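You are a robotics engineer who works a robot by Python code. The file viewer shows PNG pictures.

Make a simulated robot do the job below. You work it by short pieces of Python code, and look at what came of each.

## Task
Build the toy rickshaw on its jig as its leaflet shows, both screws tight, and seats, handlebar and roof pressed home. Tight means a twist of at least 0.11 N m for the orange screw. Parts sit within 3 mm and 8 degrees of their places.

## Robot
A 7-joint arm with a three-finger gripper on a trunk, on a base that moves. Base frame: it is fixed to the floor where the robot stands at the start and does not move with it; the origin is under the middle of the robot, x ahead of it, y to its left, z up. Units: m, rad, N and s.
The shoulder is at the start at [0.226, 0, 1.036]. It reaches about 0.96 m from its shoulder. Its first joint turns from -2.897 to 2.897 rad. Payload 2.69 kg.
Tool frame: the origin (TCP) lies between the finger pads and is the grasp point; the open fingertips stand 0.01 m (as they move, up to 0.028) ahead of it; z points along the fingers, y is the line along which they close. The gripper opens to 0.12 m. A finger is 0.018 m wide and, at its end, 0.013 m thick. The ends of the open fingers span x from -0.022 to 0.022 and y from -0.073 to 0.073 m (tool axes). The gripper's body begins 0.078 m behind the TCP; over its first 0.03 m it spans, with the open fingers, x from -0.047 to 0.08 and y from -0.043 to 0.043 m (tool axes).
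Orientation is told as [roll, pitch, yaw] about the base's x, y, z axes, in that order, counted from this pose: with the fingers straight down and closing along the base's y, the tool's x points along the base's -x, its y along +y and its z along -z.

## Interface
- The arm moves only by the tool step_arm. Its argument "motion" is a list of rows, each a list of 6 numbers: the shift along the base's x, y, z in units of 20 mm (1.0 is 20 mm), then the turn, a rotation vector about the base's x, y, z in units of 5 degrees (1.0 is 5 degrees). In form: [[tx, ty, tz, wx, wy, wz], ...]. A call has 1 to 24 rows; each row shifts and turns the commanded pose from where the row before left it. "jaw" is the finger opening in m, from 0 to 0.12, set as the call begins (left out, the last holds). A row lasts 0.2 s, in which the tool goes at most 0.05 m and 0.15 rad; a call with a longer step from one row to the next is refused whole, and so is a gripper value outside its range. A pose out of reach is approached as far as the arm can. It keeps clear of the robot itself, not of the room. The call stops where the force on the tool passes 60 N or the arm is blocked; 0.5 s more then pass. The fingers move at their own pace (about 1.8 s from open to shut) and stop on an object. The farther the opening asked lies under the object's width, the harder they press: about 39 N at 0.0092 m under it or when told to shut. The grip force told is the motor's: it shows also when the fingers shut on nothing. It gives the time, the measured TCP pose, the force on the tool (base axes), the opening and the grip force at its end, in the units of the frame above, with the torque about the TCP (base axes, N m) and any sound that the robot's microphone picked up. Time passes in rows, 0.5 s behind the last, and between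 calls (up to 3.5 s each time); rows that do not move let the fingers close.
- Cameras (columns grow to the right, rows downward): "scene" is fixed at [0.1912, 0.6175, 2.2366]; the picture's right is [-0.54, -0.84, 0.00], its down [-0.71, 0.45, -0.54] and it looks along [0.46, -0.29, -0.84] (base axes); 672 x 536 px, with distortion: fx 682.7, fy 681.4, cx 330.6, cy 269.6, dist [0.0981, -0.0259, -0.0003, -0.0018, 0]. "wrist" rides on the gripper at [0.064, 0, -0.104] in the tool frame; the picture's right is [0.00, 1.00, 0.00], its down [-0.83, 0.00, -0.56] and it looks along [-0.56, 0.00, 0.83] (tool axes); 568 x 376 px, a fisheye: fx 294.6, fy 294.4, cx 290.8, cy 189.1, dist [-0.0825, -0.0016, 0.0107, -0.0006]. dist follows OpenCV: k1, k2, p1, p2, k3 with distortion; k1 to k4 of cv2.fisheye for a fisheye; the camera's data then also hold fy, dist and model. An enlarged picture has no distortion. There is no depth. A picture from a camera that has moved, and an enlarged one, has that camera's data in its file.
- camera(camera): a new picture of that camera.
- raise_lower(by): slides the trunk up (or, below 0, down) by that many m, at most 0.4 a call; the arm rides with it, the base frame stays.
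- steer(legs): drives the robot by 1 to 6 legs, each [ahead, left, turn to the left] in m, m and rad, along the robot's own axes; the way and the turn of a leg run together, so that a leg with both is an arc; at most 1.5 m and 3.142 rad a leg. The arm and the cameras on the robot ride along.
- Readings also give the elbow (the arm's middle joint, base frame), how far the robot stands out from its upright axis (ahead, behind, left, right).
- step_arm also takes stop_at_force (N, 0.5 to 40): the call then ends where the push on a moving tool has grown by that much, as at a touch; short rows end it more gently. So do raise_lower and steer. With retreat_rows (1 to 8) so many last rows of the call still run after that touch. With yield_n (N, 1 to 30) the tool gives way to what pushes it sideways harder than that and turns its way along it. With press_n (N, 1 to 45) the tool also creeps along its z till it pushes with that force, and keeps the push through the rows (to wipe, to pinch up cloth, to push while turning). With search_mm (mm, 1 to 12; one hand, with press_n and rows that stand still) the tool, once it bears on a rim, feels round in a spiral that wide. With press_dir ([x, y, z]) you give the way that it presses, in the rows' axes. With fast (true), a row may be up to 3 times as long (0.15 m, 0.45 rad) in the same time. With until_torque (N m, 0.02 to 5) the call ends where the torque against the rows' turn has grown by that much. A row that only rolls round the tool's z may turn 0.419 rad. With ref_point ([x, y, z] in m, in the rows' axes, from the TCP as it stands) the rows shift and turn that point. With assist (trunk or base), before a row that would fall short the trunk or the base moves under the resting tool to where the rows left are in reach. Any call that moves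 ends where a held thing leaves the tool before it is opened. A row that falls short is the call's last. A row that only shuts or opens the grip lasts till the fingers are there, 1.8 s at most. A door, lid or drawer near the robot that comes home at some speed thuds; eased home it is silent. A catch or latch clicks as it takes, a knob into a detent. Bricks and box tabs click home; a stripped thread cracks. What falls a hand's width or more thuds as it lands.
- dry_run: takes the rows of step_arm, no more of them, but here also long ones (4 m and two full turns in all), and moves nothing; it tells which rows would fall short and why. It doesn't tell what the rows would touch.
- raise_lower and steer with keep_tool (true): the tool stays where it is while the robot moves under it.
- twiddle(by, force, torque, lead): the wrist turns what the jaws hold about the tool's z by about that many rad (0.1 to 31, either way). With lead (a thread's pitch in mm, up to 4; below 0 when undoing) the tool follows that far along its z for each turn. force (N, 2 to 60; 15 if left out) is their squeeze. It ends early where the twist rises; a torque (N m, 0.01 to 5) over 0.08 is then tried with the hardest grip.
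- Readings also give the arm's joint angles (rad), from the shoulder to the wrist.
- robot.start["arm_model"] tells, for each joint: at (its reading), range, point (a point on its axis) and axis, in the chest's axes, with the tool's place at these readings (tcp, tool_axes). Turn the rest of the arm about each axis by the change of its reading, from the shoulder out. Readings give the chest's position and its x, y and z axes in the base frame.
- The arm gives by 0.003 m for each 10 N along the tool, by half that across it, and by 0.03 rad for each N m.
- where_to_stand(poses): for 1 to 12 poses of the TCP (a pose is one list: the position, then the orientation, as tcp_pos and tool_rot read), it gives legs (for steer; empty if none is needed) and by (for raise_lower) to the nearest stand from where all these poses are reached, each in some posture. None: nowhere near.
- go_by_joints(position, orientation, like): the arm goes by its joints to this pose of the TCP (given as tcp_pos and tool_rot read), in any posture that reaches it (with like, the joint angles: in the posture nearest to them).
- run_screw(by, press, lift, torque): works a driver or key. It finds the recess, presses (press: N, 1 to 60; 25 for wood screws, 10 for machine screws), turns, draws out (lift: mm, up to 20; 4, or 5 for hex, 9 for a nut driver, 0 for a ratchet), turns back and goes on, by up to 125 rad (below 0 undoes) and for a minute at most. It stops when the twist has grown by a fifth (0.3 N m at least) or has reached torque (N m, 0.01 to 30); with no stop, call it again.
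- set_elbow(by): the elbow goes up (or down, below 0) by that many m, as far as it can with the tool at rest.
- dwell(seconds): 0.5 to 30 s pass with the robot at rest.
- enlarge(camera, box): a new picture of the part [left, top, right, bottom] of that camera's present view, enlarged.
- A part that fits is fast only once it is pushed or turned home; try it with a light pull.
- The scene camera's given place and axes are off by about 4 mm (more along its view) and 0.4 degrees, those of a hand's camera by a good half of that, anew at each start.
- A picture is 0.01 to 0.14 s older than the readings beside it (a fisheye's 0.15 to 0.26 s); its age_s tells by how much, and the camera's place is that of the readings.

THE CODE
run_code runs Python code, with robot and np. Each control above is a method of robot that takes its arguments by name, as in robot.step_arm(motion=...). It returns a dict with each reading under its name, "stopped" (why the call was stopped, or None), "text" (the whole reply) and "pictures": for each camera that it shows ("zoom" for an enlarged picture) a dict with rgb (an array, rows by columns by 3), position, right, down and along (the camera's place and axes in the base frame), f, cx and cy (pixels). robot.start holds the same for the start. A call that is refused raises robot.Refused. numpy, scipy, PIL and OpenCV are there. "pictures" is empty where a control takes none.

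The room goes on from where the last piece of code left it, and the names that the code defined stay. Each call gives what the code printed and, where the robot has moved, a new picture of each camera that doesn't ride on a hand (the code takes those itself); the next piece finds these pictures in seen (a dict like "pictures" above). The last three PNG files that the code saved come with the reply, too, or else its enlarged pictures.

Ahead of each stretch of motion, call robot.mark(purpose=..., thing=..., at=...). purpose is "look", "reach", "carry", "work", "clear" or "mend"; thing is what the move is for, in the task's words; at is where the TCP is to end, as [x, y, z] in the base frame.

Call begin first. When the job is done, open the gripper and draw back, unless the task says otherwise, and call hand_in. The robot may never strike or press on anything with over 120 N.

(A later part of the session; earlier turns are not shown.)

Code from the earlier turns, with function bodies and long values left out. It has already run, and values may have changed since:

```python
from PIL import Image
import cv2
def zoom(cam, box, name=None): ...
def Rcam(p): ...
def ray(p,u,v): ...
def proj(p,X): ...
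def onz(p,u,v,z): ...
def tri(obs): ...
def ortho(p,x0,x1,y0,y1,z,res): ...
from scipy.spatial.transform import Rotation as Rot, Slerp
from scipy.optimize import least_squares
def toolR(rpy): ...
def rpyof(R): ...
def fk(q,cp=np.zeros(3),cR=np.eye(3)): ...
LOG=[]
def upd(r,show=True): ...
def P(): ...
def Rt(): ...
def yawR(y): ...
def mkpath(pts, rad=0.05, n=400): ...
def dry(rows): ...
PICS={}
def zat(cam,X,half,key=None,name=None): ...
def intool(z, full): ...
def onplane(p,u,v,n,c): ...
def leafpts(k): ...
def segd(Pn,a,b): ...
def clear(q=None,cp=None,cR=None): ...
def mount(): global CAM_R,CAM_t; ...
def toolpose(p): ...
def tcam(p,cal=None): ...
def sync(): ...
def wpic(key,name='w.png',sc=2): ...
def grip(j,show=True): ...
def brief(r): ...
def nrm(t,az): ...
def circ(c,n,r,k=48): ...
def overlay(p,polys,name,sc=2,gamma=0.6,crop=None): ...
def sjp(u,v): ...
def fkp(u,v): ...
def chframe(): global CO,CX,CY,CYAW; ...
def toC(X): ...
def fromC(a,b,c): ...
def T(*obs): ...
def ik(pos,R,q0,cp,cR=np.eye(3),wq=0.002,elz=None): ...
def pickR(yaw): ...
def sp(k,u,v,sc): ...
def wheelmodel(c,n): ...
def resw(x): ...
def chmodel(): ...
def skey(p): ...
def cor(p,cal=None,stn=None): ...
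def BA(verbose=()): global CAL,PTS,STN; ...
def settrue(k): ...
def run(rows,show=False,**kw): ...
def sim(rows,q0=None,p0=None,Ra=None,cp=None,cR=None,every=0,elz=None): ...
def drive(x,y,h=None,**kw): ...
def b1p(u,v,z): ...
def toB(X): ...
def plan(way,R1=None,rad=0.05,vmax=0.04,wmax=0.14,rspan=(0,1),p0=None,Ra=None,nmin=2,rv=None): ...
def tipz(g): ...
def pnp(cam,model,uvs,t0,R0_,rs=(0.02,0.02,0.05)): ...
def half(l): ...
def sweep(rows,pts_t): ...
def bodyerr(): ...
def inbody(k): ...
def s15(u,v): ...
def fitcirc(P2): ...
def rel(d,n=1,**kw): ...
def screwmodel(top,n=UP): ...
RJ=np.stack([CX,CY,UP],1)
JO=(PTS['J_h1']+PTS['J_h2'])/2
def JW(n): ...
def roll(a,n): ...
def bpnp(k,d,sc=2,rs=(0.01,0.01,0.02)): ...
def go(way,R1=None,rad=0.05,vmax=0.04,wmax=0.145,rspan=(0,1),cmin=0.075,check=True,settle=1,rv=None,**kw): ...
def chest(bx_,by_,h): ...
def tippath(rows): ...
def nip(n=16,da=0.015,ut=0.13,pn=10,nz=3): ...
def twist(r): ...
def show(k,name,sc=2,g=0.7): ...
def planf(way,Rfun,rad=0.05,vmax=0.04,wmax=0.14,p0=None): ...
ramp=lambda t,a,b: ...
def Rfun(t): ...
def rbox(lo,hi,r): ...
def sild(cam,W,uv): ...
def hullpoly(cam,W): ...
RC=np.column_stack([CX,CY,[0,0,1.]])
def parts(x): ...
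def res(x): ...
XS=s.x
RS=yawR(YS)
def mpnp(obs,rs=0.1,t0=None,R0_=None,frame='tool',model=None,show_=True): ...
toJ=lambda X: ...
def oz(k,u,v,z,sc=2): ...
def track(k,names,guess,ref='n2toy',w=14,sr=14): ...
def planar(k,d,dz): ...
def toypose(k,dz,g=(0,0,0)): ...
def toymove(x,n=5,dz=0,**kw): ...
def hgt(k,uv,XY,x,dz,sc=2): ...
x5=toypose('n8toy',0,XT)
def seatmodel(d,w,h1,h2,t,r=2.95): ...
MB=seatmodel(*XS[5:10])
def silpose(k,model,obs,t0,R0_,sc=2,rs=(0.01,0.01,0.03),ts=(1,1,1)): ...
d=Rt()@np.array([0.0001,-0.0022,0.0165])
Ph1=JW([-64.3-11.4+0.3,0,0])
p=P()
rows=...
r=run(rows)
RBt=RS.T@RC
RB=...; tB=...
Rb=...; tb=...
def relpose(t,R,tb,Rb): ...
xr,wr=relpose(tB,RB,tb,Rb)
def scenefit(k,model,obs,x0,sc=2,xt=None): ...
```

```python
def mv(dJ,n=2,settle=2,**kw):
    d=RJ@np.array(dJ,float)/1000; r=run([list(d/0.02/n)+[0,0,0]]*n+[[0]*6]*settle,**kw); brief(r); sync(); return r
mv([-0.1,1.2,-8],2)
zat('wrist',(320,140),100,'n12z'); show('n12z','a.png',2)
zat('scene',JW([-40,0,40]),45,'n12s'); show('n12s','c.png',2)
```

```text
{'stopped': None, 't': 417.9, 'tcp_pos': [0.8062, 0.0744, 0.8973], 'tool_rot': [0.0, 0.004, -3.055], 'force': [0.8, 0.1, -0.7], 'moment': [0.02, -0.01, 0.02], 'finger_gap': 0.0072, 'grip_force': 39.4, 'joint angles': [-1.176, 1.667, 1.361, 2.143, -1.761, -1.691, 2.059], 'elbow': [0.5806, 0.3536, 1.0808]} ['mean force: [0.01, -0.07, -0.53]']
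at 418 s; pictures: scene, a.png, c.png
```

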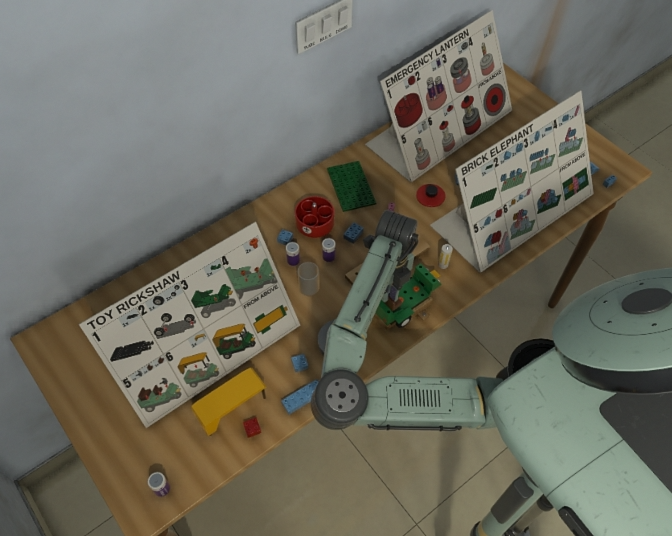

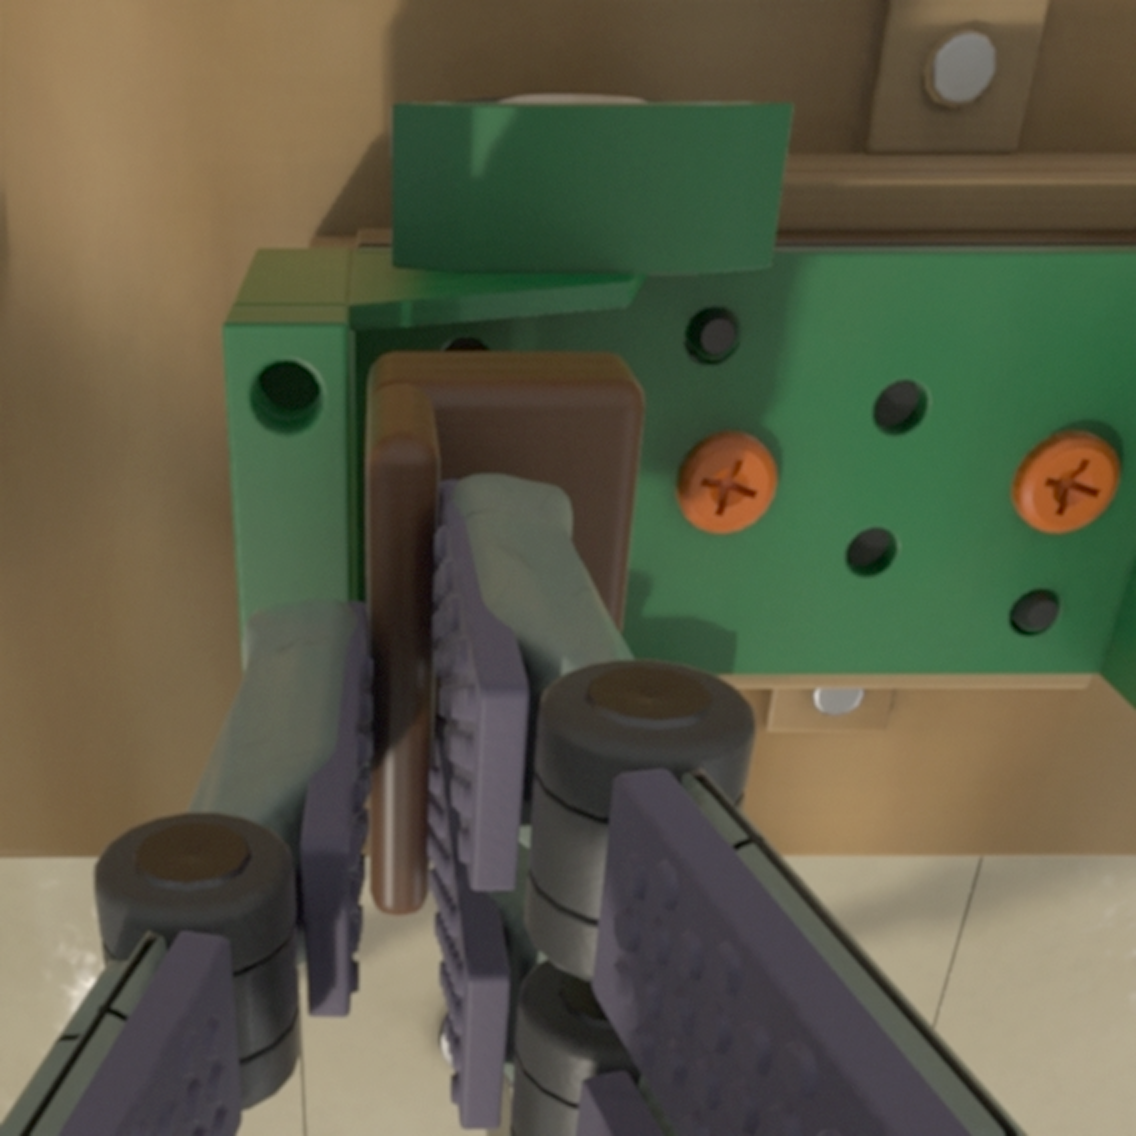

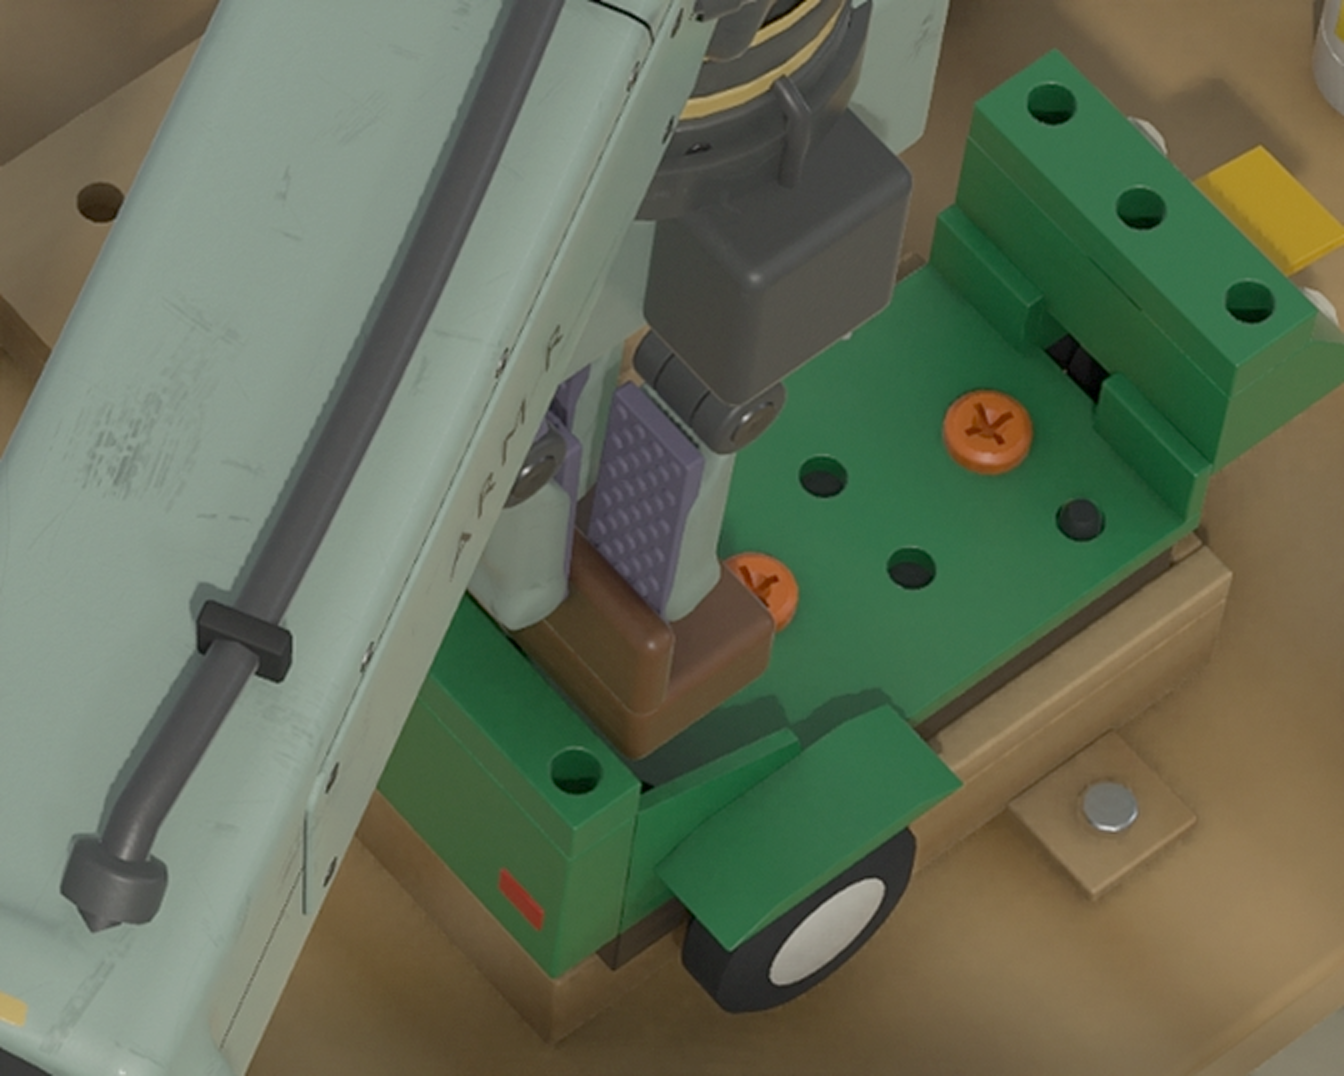

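```python
tb,Rb=mpnp({'n12z':(2,{'E_L':(287,397),'B_p2':(713,335),'B_s1':(901,407),'B_s2':(872,551),'B_p1':(1034,612)})},rs=(0.01,0.01,0.05))
xr,wr=relpose(tB,RB,tb,Rb)
xs_=scenefit('n12s',MB,{'b':[(640,758),(690,727),(750,687),(773,637),(749,594)]},xr)
gapz=(Rb.T@(np.array([0,-0.01,0.029])-tb))[2]*1000-44.6; print('fingertip over the rear wall',gapz)
```

```text
rms 0.22 vs map mm [-0.3649 -0.1385  0.3827] rot [0.0071 0.002  0.0002]
part in body frame [-63.2461   0.6568  39.6239] [-0.0054 -0.0052 -0.0005]
scene: at z 39.6 [-64.0407   0.1756] rms 0.71
fingertip over the rear wall 21.084142228169462
at 418 s; pictures: none, as the robot has not moved
```

```python
r=mv([-0.3,-0.4,-19.5],5,stop_at_force=2.5)
zat('wrist',(320,140),100,'n13z'); show('n13z','a.png',2)
zat('scene',JW([-40,0,40]),45,'n13s'); show('n13s','c.png',2)
```

```text
{'stopped': None, 't': 419.5, 'tcp_pos': [0.808, 0.0752, 0.8763], 'tool_rot': [0.0, 0.002, -3.056], 'force': [-1.1, -0.7, 0.4], 'moment': [0.01, 0.03, -0.02], 'finger_gap': 0.0072, 'grip_force': 39.1, 'joint angles': [-1.176, 1.637, 1.401, 2.152, -1.717, -1.674, 2.059], 'elbow': [0.5811, 0.3562, 1.066]} ['mean force: [-1.13, -0.05, -0.44]']
at 420 s; pictures: scene, a.png, c.png
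```

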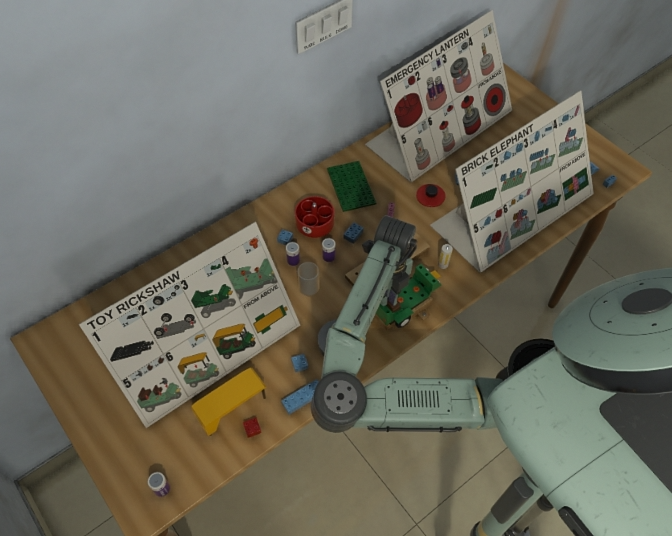

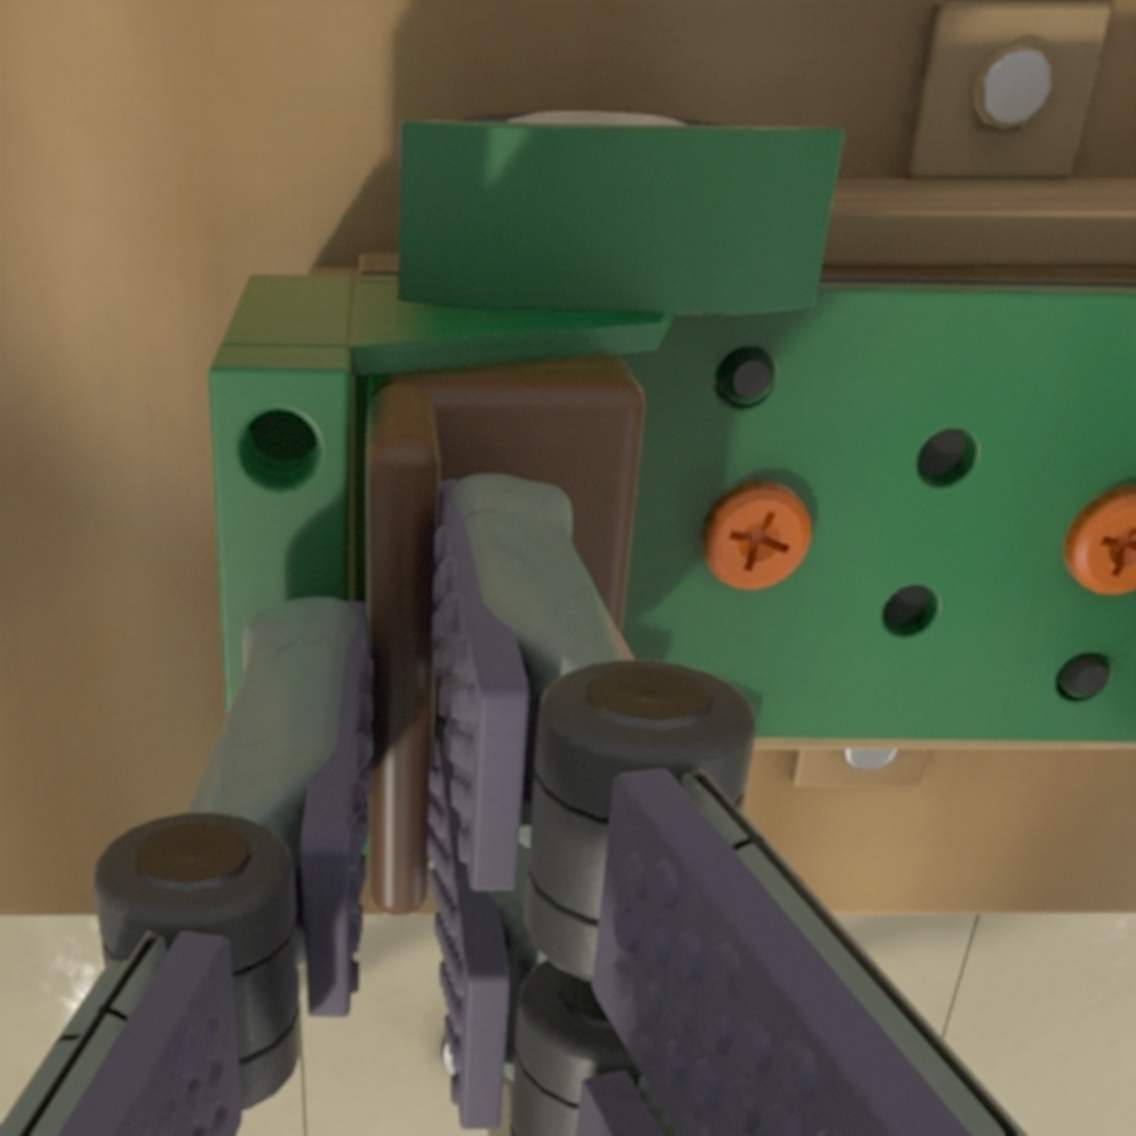

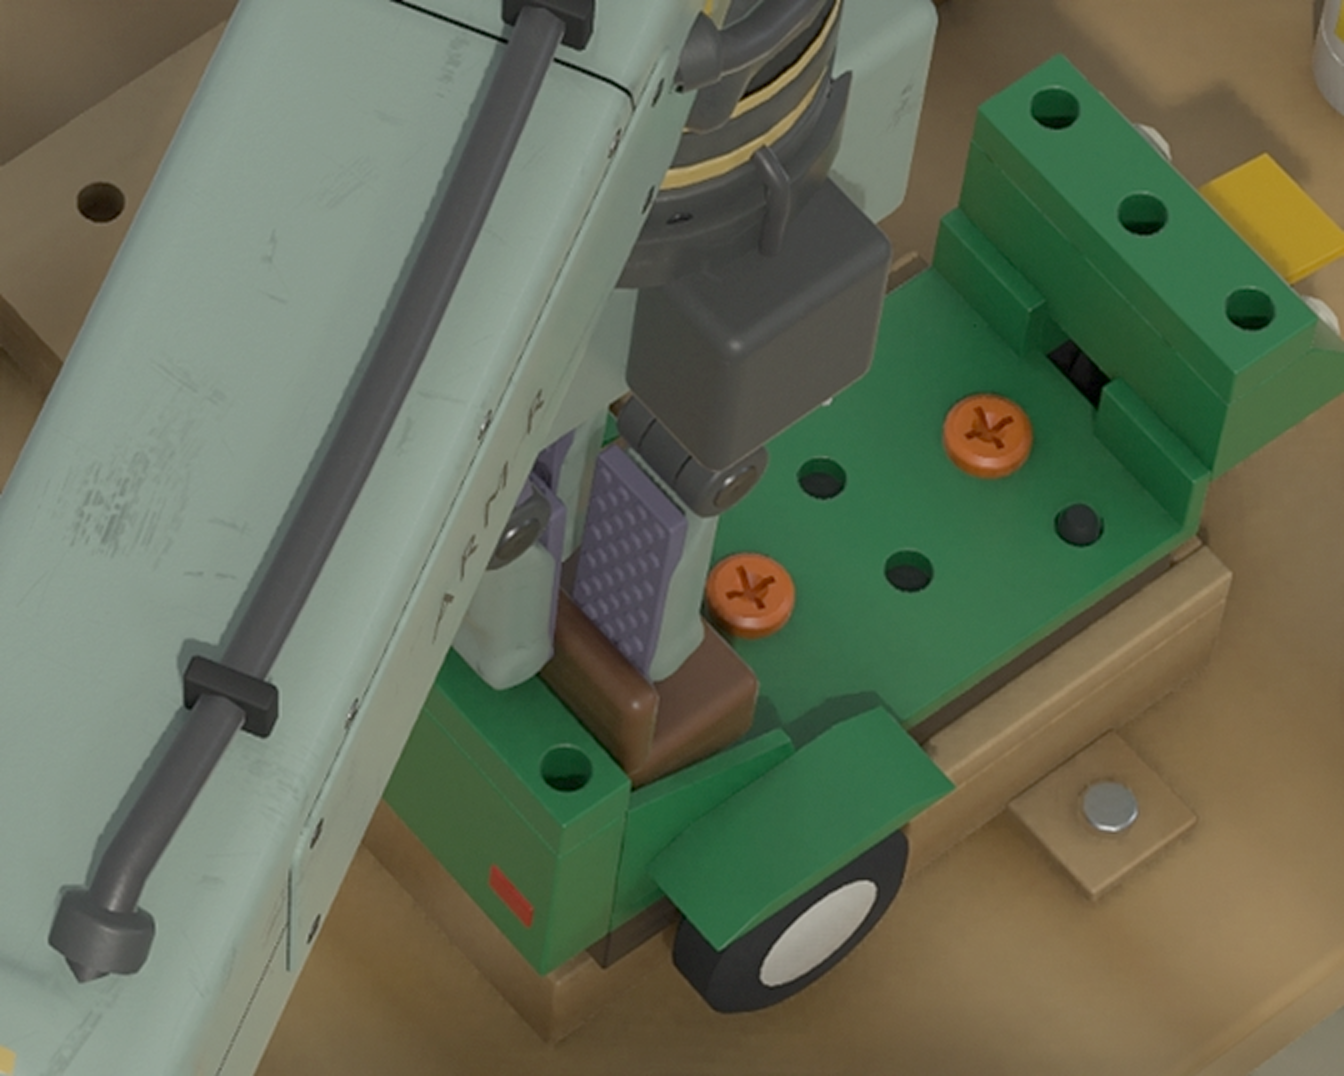

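```python
tb,Rb=mpnp({'n13z':(2,{'E_L':(281,450),'B_p2':(745,377),'B_s1':(948,458),'B_s2':(911,611),'B_p1':(1084,677)})},rs=(0.01,0.01,0.05))
xr,wr=relpose(tB,RB,tb,Rb)
gapz=(Rb.T@(np.array([0,-0.01,0.029])-tb))[2]*1000-44.6; print('fingertip over the rear wall',gapz)
c=tcam('n13z')
def onbody(k,uv,Z,tb,Rb,sc=2):
    o,d=ray(tcam(k),(uv[0]+.5)/sc-.5,(uv[1]+.5)/sc-.5); o=Rb.T@(o-tb)*1000; d=Rb.T@d; return o+d*(Z-o[2])/d[2]
for uv in [(349,372),(349,590),(211,370)]: print(onbody('n13z',uv,44.6,tb,Rb))
print(onbody('n13z',(357,376),38.5,tb,Rb),onbody('n13z',(357,347),38.5,tb,Rb))
```

```text
rms 0.33 vs map mm [0.2263 0.593  1.7442] rot [ 0.002   0.0073 -0.0157]
part in body frame [-63.2759   0.9827  18.9915] [-0.0016 -0.0095  0.0134]
fingertip over the rear wall 0.3568728182609604
[-80.6601  31.785   44.6   ]
[-80.6424   9.1702  44.6   ]
[-94.2049  31.8088  44.6   ]
[-79.9094  29.9452  38.5   ] [-79.9208  32.7969  38.5   ]
at 420 s; pictures: none, as the robot has not moved
```

```python
print('tray hole',toC(oz('n11s',101,202,CO[2]+(XS[0]+XS[29])/1000))-XS[27:30],'bench centre',XS[3:5])
d=RJ@np.array([-1.0,-1.0,0])/1000
r=run([list(d/0.02)+[0,0,-0.01/np.radians(5)]]+[[0]*6]*2); brief(r); sync()
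zat('wrist',(320,140),100,'n14z'); show('n14z','a.png',2)
```

```text
tray hole [-50.2751 137.4947 -19.5392] bench centre [-50.4599 120.6586]
{'stopped': None, 't': 420.2, 'tcp_pos': [0.8067, 0.0771, 0.8759], 'tool_rot': [0.001, 0.004, -3.063], 'force': [0.3, -0.4, -0.5], 'moment': [0.02, -0.03, 0.01], 'finger_gap': 0.0072, 'grip_force': 39.3, 'joint angles': [-1.183, 1.635, 1.4, 2.155, -1.716, -1.676, 2.072], 'elbow': [0.5819, 0.3544, 1.0674]} ['mean force: [0.14, 0.15, -0.13]']
at 420 s; pictures: scene, a.png
```

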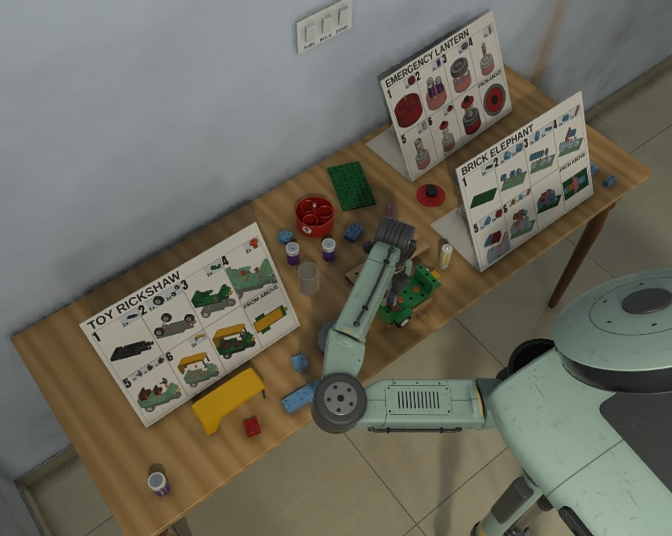

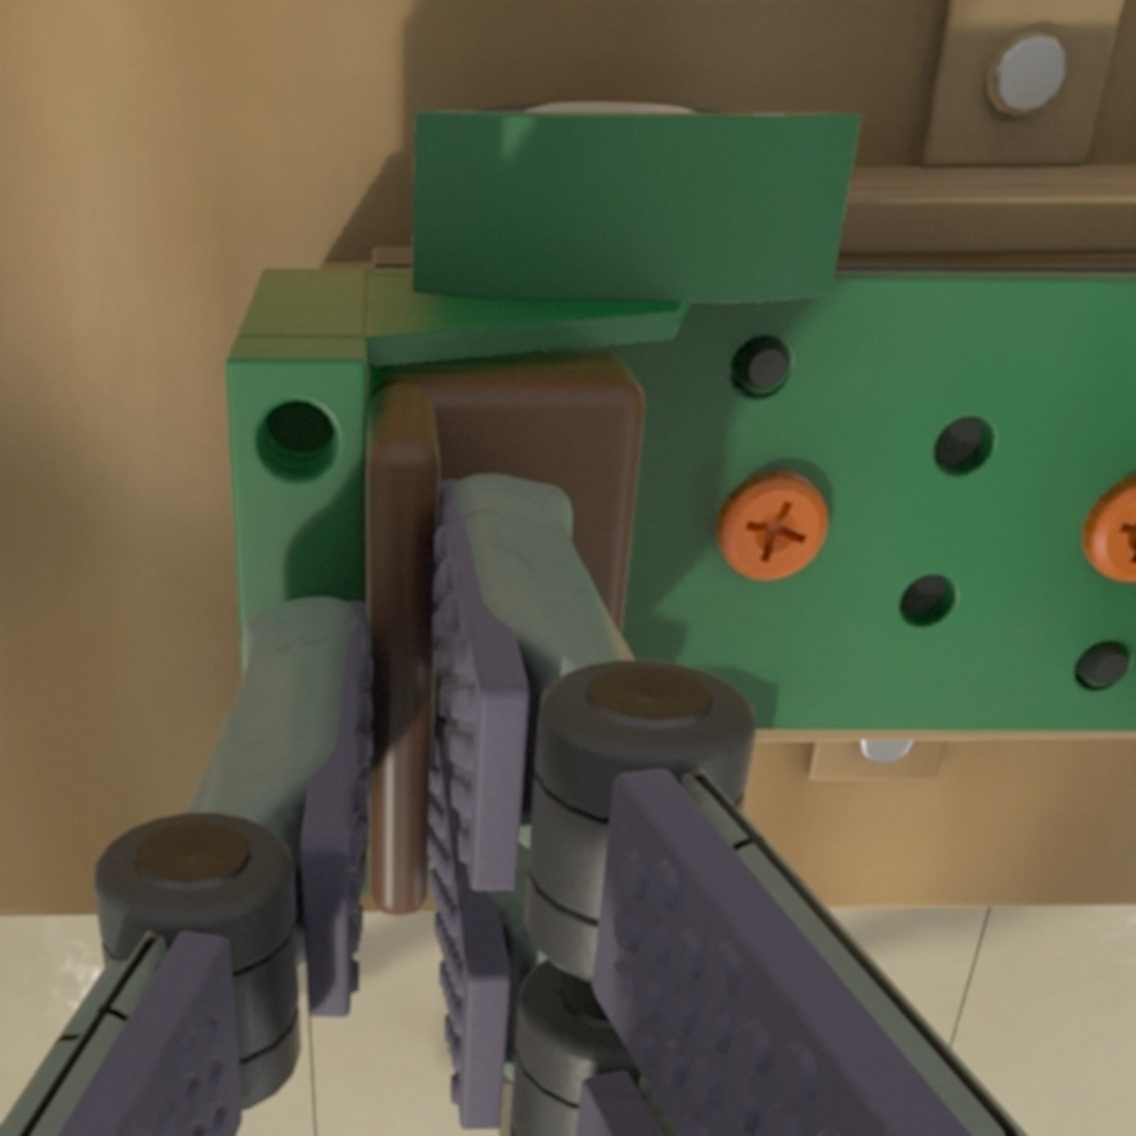

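```python
tb,Rb=mpnp({'n14z':(2,{'E_L':(299,440),'B_p2':(762,366),'B_s1':(965,445),'B_s2':(928,600),'B_p1':(1102,665)})},rs=(0.01,0.01,0.05))
xr,wr=relpose(tB,RB,tb,Rb)
t1,R1=mpnp({'n11z':(2,{'E_L':(293,365),'B_p2':(706,312),'B_s1':(889,382),'B_s2':(861,525),'B_p1':(1021,585)})},rs=(0.01,0.01,0.05),t0=tb+[0,0,0.028],R0_=Rb)
print(onbody('n11z',(466,339),0,t1,R1),onbody('n11z',(439,339),0,t1,R1),onbody('n11z',(493,339),0,t1,R1))
```

```text
rms 0.24 vs map mm [-0.1749  0.1943  0.7557] rot [ 0.0044  0.0052 -0.0154]
part in body frame [-65.3234  -0.1879  19.1586] [-0.0029 -0.009   0.0063]
rms 0.31 vs map mm [ -2.0406   1.7602 -26.5263] rot [ 0.0029  0.0065 -0.0087]
[-64.3695  17.3361   0.    ] [-68.3449  17.3424   0.    ] [-60.3927  17.3299   0.    ]
at 420 s; pictures: none, as the robot has not moved
```

```python
mv([0.6,0,0],1,settle=1)
zat('wrist',(320,140),100,'n15z')
r=grip(0.015,False); brief(r); print([l for l in r['text'].split('\n') if 'sound' in l or 'heard' in l]); sync()
zat('wrist',(320,140),100,'n16z'); show('n16z','a.png',2)
zat('scene',JW([-40,0,40]),45,'n16s'); show('n16s','c.png',2)
```

```text
{'stopped': None, 't': 420.7, 'tcp_pos': [0.8067, 0.0772, 0.8758], 'tool_rot': [0.001, 0.004, -3.063], 'force': [0.2, 0.2, 0.0], 'moment': [-0.02, 0.0, 0.01], 'finger_gap': 0.0072, 'grip_force': 39.0, 'joint angles': [-1.183, 1.635, 1.4, 2.155, -1.716, -1.676, 2.072], 'elbow': [0.5819, 0.3544, 1.0674]} []
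{'stopped': None, 't': 421.3, 'tcp_pos': [0.8064, 0.0768, 0.8759], 'tool_rot': [0.001, 0.004, -3.063], 'force': [0.7, 0.9, -0.6], 'moment': [0.01, 0.0, -0.01], 'finger_gap': 0.0152, 'grip_force': 0.1, 'joint angles': [-1.183, 1.635, 1.4, 2.157, -1.716, -1.676, 2.07], 'elbow': [0.5819, 0.3544, 1.0674]} ['mean force: [-0.01, 0.04, -0.13]']
[]
at 421 s; pictures: scene, a.png, c.png
```

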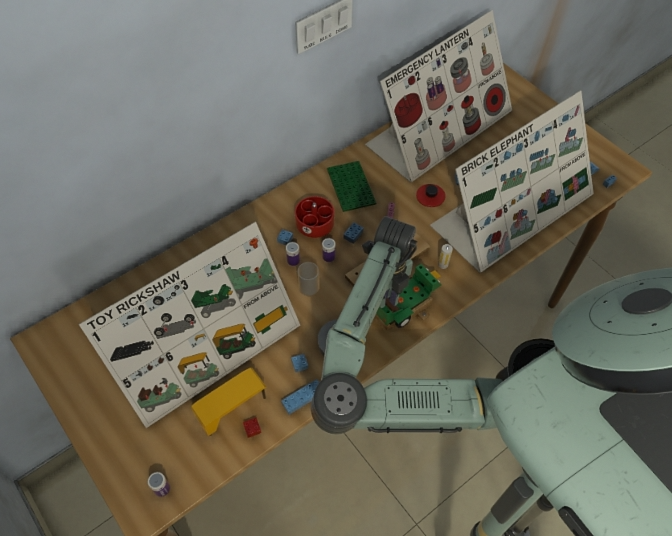

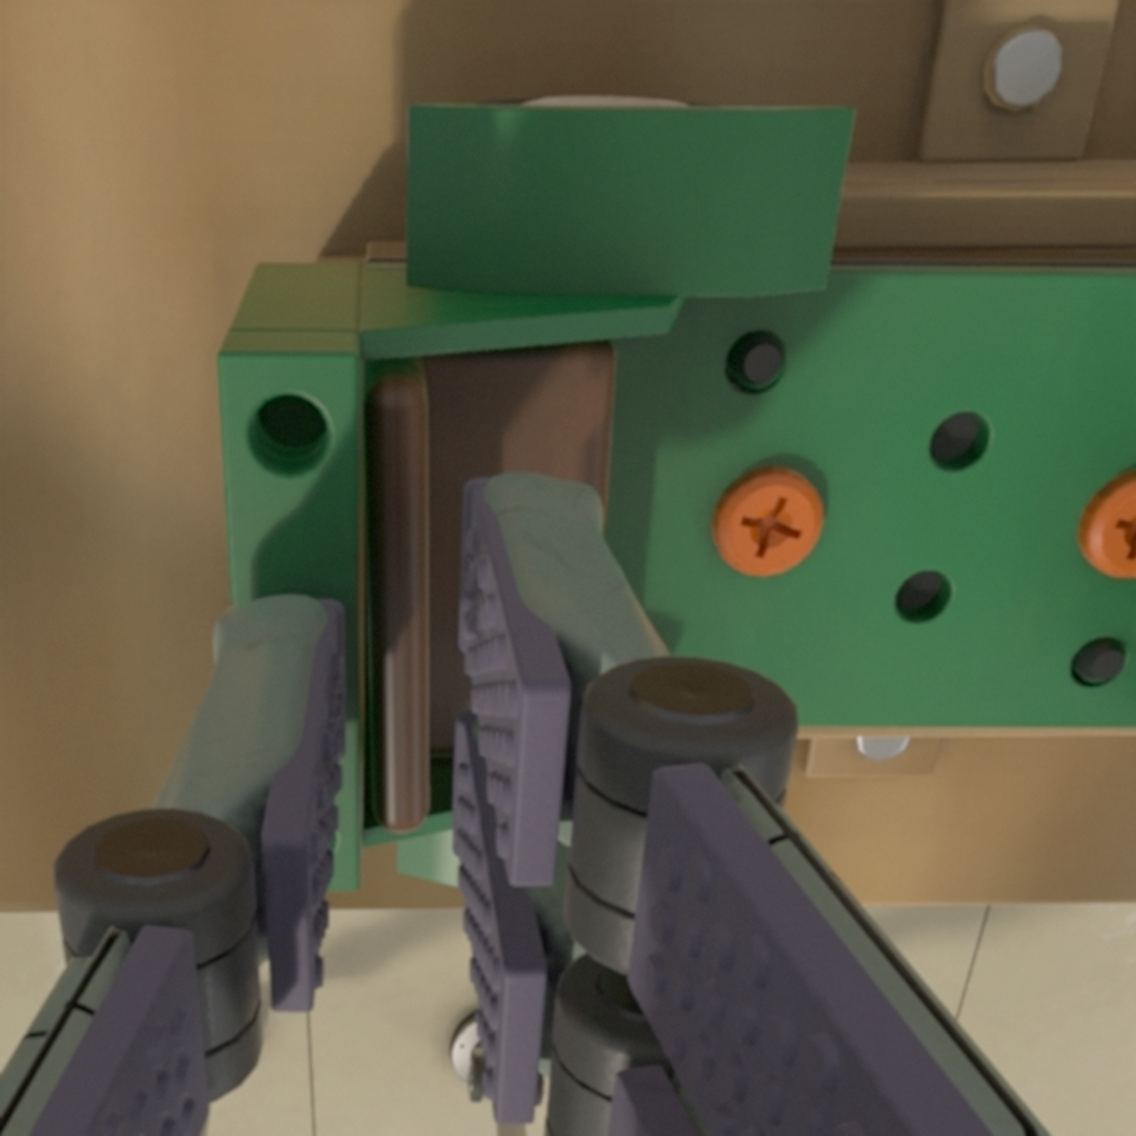

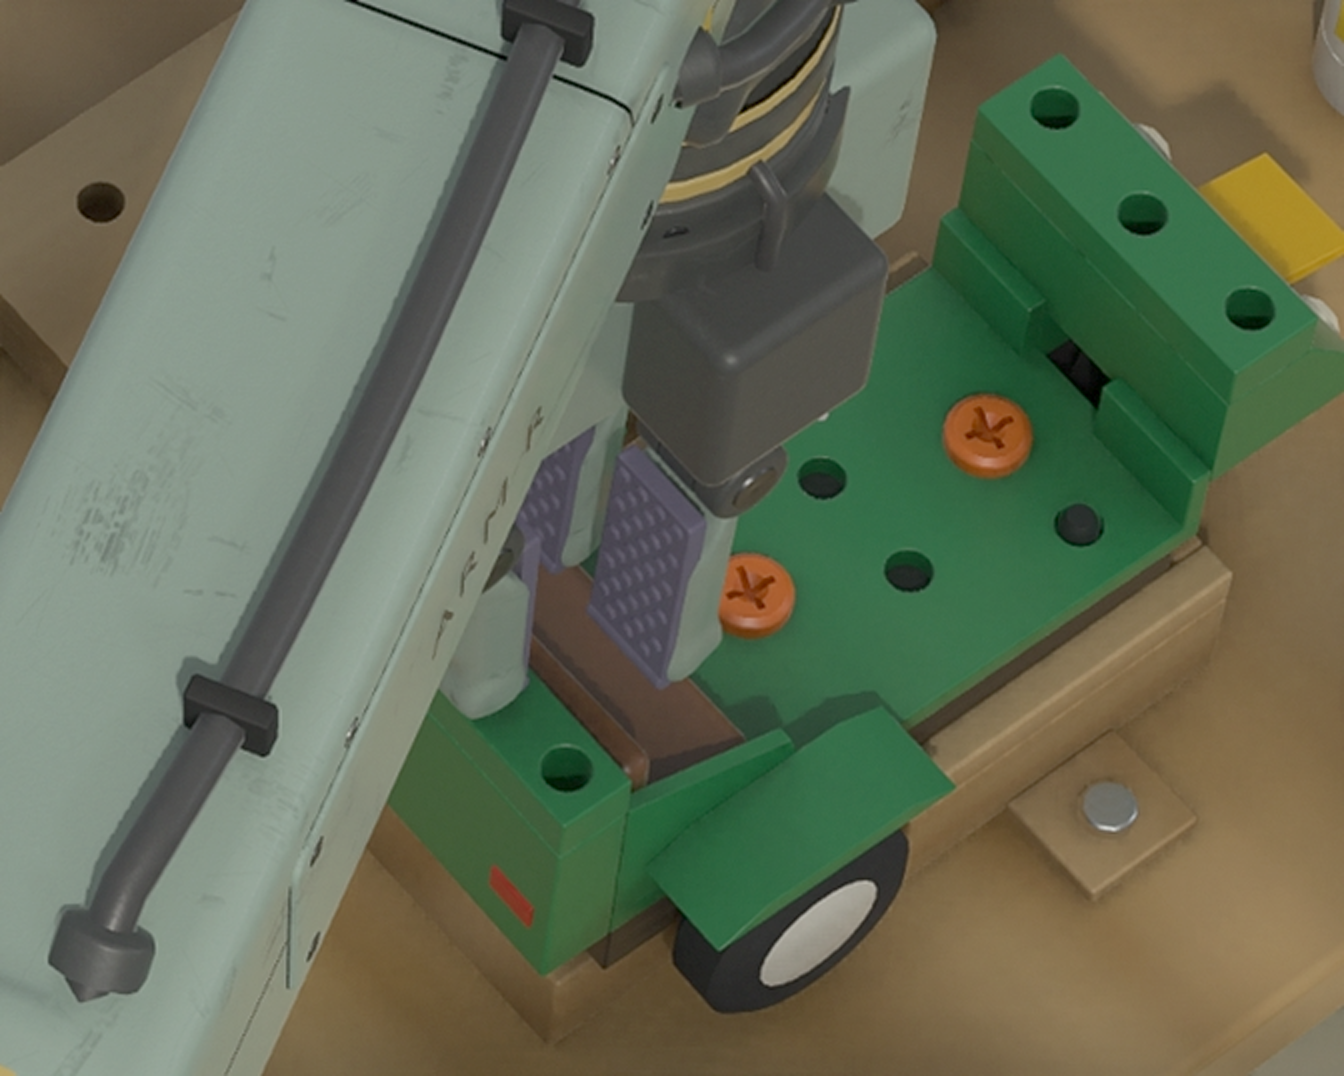

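```python
tb,Rb=mpnp({'n16z':(2,{'E_L':(290,434),'B_p2':(756,361),'B_s1':(960,440),'B_s2':(924,596),'B_p1':(1099,661)})},rs=(0.01,0.01,0.05))
im=PICS['n16z']['rgb'][160:440,160:330]; Image.fromarray(cv2.resize((255*(im/255.)**0.5).astype(np.uint8),None,fx=4,fy=4,interpolation=cv2.INTER_CUBIC)).save('a.png')
t2,R2=silpose('n16z',MB,{'k':[(429,400),(431,600),(430,810),(404,832),(371,420)],'b':[(615,360),(609,480),(442,757)]},tb+Rb@np.array([-64.3,0,2])/1000,Rb,rs=(0.003,0.003,0.01),ts=(0.0005,1,1))
relpose(t2,R2,tb,Rb)
```

```text
rms 0.28 vs map mm [-0.7837  0.5537  0.9143] rot [ 0.0012  0.0056 -0.0128]
t(tool) mm [-0.1236 11.4476 74.285 ] rot [0.0001 0.0005 0.0185] rms px 0.6
part in body frame [-64.3424  -1.1489  -0.1811] [0.0001 0.0005 0.0185]
at 421 s; pictures: a.png
```

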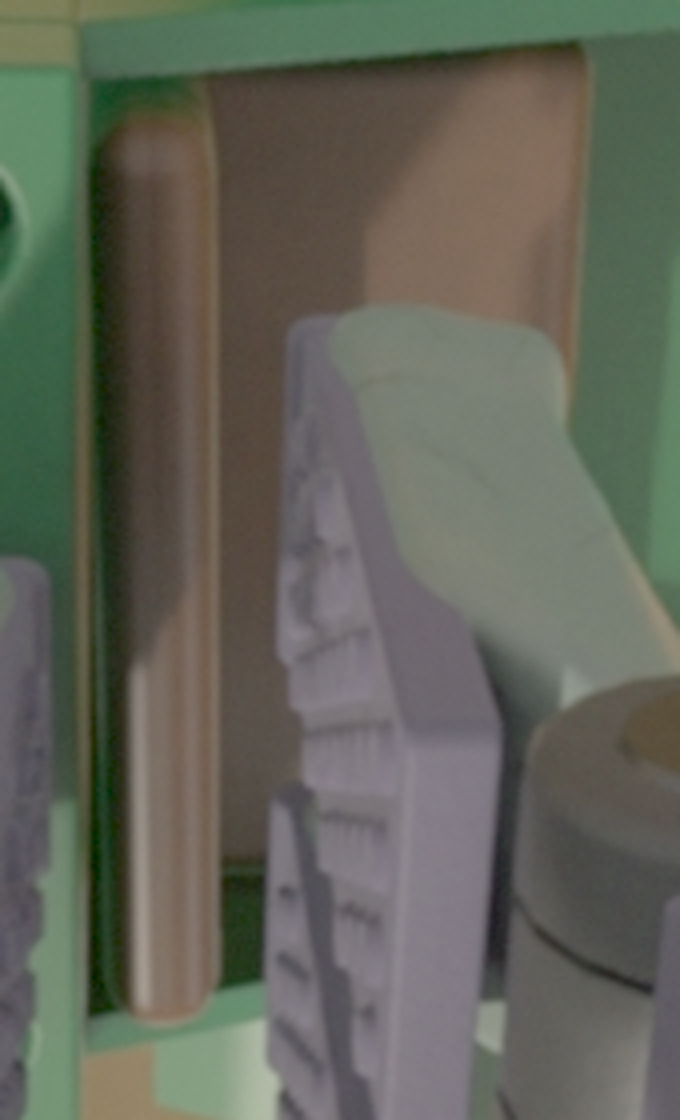

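```python
def inb(X,tb_=None,Rb_=None):
    tb_=tb if tb_ is None else tb_; Rb_=Rb if Rb_ is None else Rb_
    return P()+Rt()@(tb_+Rb_@np.array(X,float)/1000)
pe=inb([-84.5,0,17+29]); print(pe,P())
robot.mark(purpose='work',thing='rear seat (press home)',at=pe.tolist())
p=P()
rows=[list((np.r_[pe[:2],p[2]+0.002]-p)/0.02/2)+[0,0,0]]*2+[[0,0,-0.35,0,0,0]]*3
r=run(rows,jaw=0.034); brief(r); sync()
r=run([[0,0,-0.1,0,0,0]]*7,stop_at_force=3); print(r['text']); sync()
zat('wrist',(320,140),100,'n17z'); show('n17z','a.png',2)
zat('scene',JW([-40,0,40]),45,'n17s'); show('n17s','c.png',2)
```

```text
[0.8078 0.0847 0.8475] [0.807  0.0762 0.8755]
{'stopped': None, 't': 422.7, 'tcp_pos': [0.8056, 0.0848, 0.8575], 'tool_rot': [0.001, 0.002, -3.063], 'force': [-0.3, 0.1, -0.8], 'moment': [0.0, -0.01, 0.0], 'finger_gap': 0.0339, 'grip_force': 0.1, 'joint angles': [-1.204, 1.616, 1.442, 2.161, -1.677, -1.649, 2.093], 'elbow': [0.5743, 0.3625, 1.0602]} []
t: 424.7
tcp_pos: [0.8065, 0.0852, 0.8477]
tool_rot: [0.001, 0.004, -3.063]
force: [0.3, -1.0, 0.3]
moment: [0.0, -0.01, 0.02]
finger_gap: 0.0339
grip_force: 0.0
joint angles: [-1.204, 1.602, 1.461, 2.164, -1.655, -1.642, 2.091]
elbow: [0.5727, 0.3598, 1.0532]
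joints allow a turn about the tool's z of: [0.873, -5.236]
trunk travel left (down, up): [-0.616, -0.002]
robot x, y, heading: [0.187, 0.0407, -0.01]
stands out: [0.709, 0.306, 0.389, 0.306]
chest position: [0.3107, 0.0401, 1.0388]
chest axes: [[1.0, -0.0081, 0.0001], [0.0081, 1.0, 0.0], [-0.0001, 0.0, 1.0]]
heard: snap
stops so far: 1
stopped in row 7: the force on the tool changed by as much as was asked; the commanded pose now lies on the row's line, as far along as the tool got
at 425 s; pictures: scene, a.png, c.png
```

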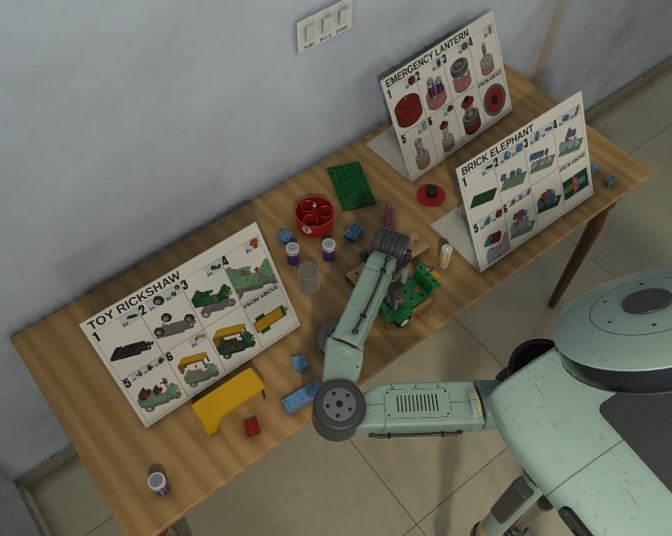

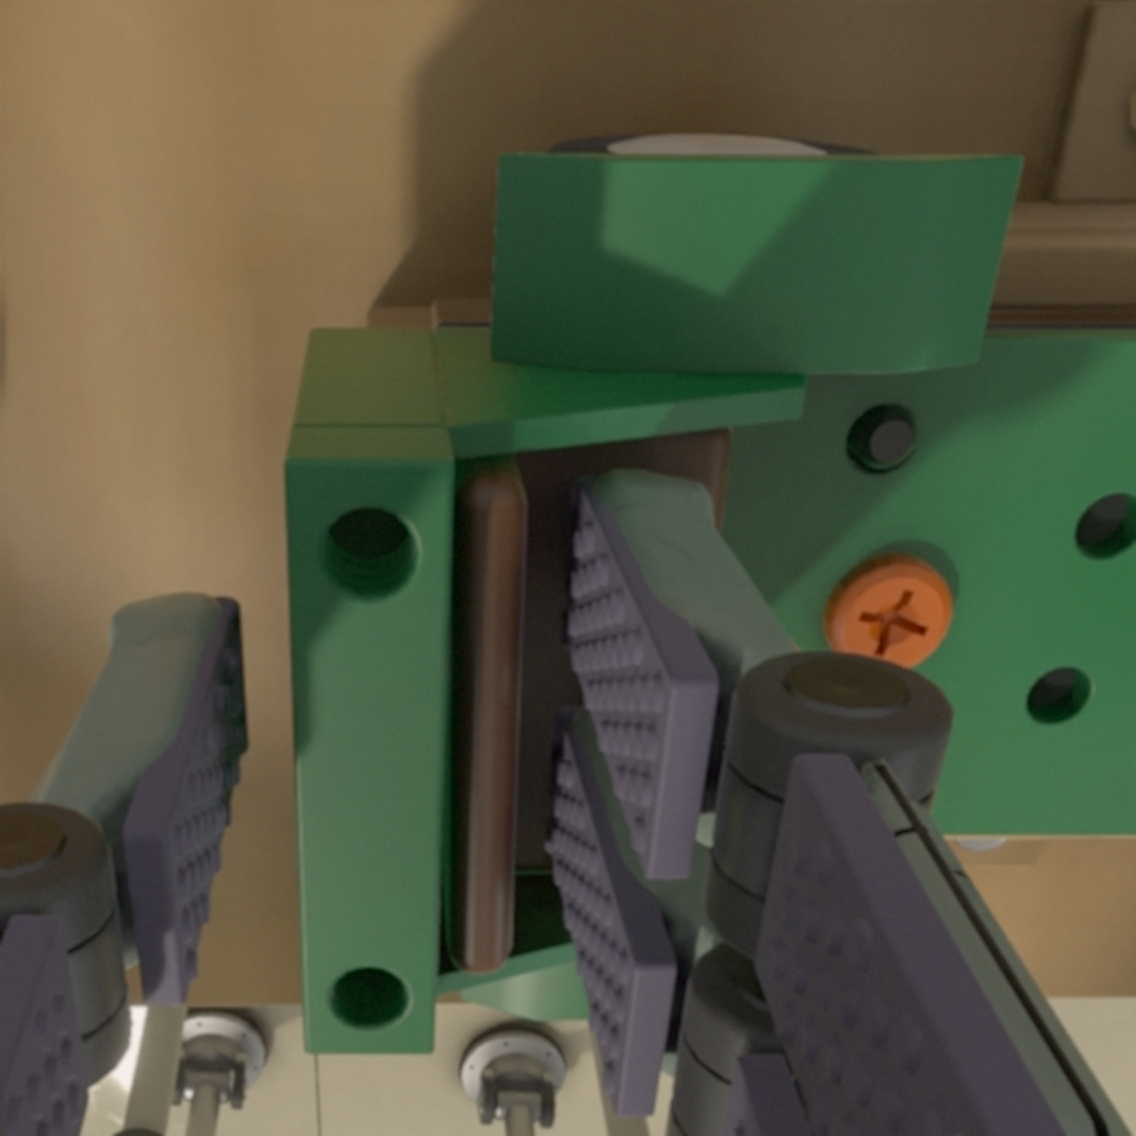

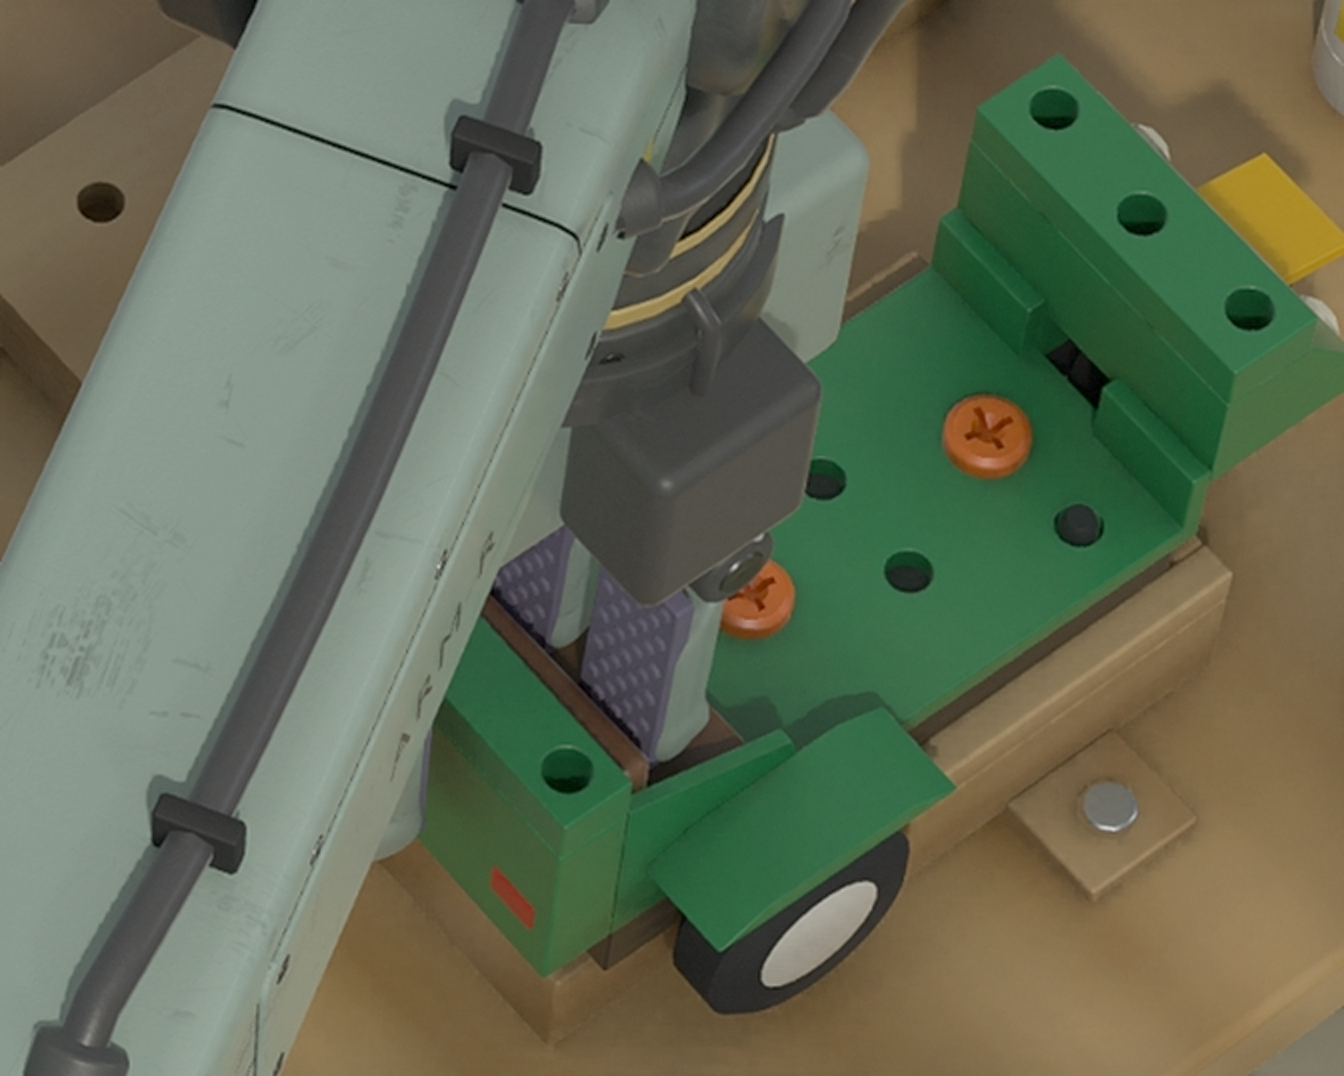

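```python
def heard(r): print('heard:',r.get('heard'))
r=run([[0,0,-0.1,0,0,0]]*3+[[0]*6]*2); brief(r); heard(r); sync()
zat('scene',JW([-40,0,40]),45,'n18s')
a=PICS['n16s']['rgb'][330:420,280:400]; b=PICS['n17s']['rgb'][330:420,280:400]; c_=PICS['n18s']['rgb'][330:420,280:400]
Image.fromarray(cv2.resize((255*(np.hstack([a,b,c_])/255.)**0.6).astype(np.uint8),None,fx=4,fy=4,interpolation=cv2.INTER_CUBIC)).save('a.png')
print([(l['t'],l.get('heard')) for l in LOG if l.get('heard')])
```

```text
{'stopped': None, 't': 425.7, 'tcp_pos': [0.8079, 0.0837, 0.8464], 'tool_rot': [0.004, 0.004, -3.065], 'force': [0.3, 0.0, 8.2], 'moment': [-0.19, 0.09, -0.02], 'finger_gap': 0.0339, 'grip_force': 0.0, 'joint angles': [-1.206, 1.597, 1.463, 2.164, -1.653, -1.641, 2.094], 'elbow': [0.5729, 0.3627, 1.0483]} ['mean force: [0.14, 0.52, 7.06]']
heard: None
[(424.7, 'snap')]
at 426 s; pictures: scene, a.png
```

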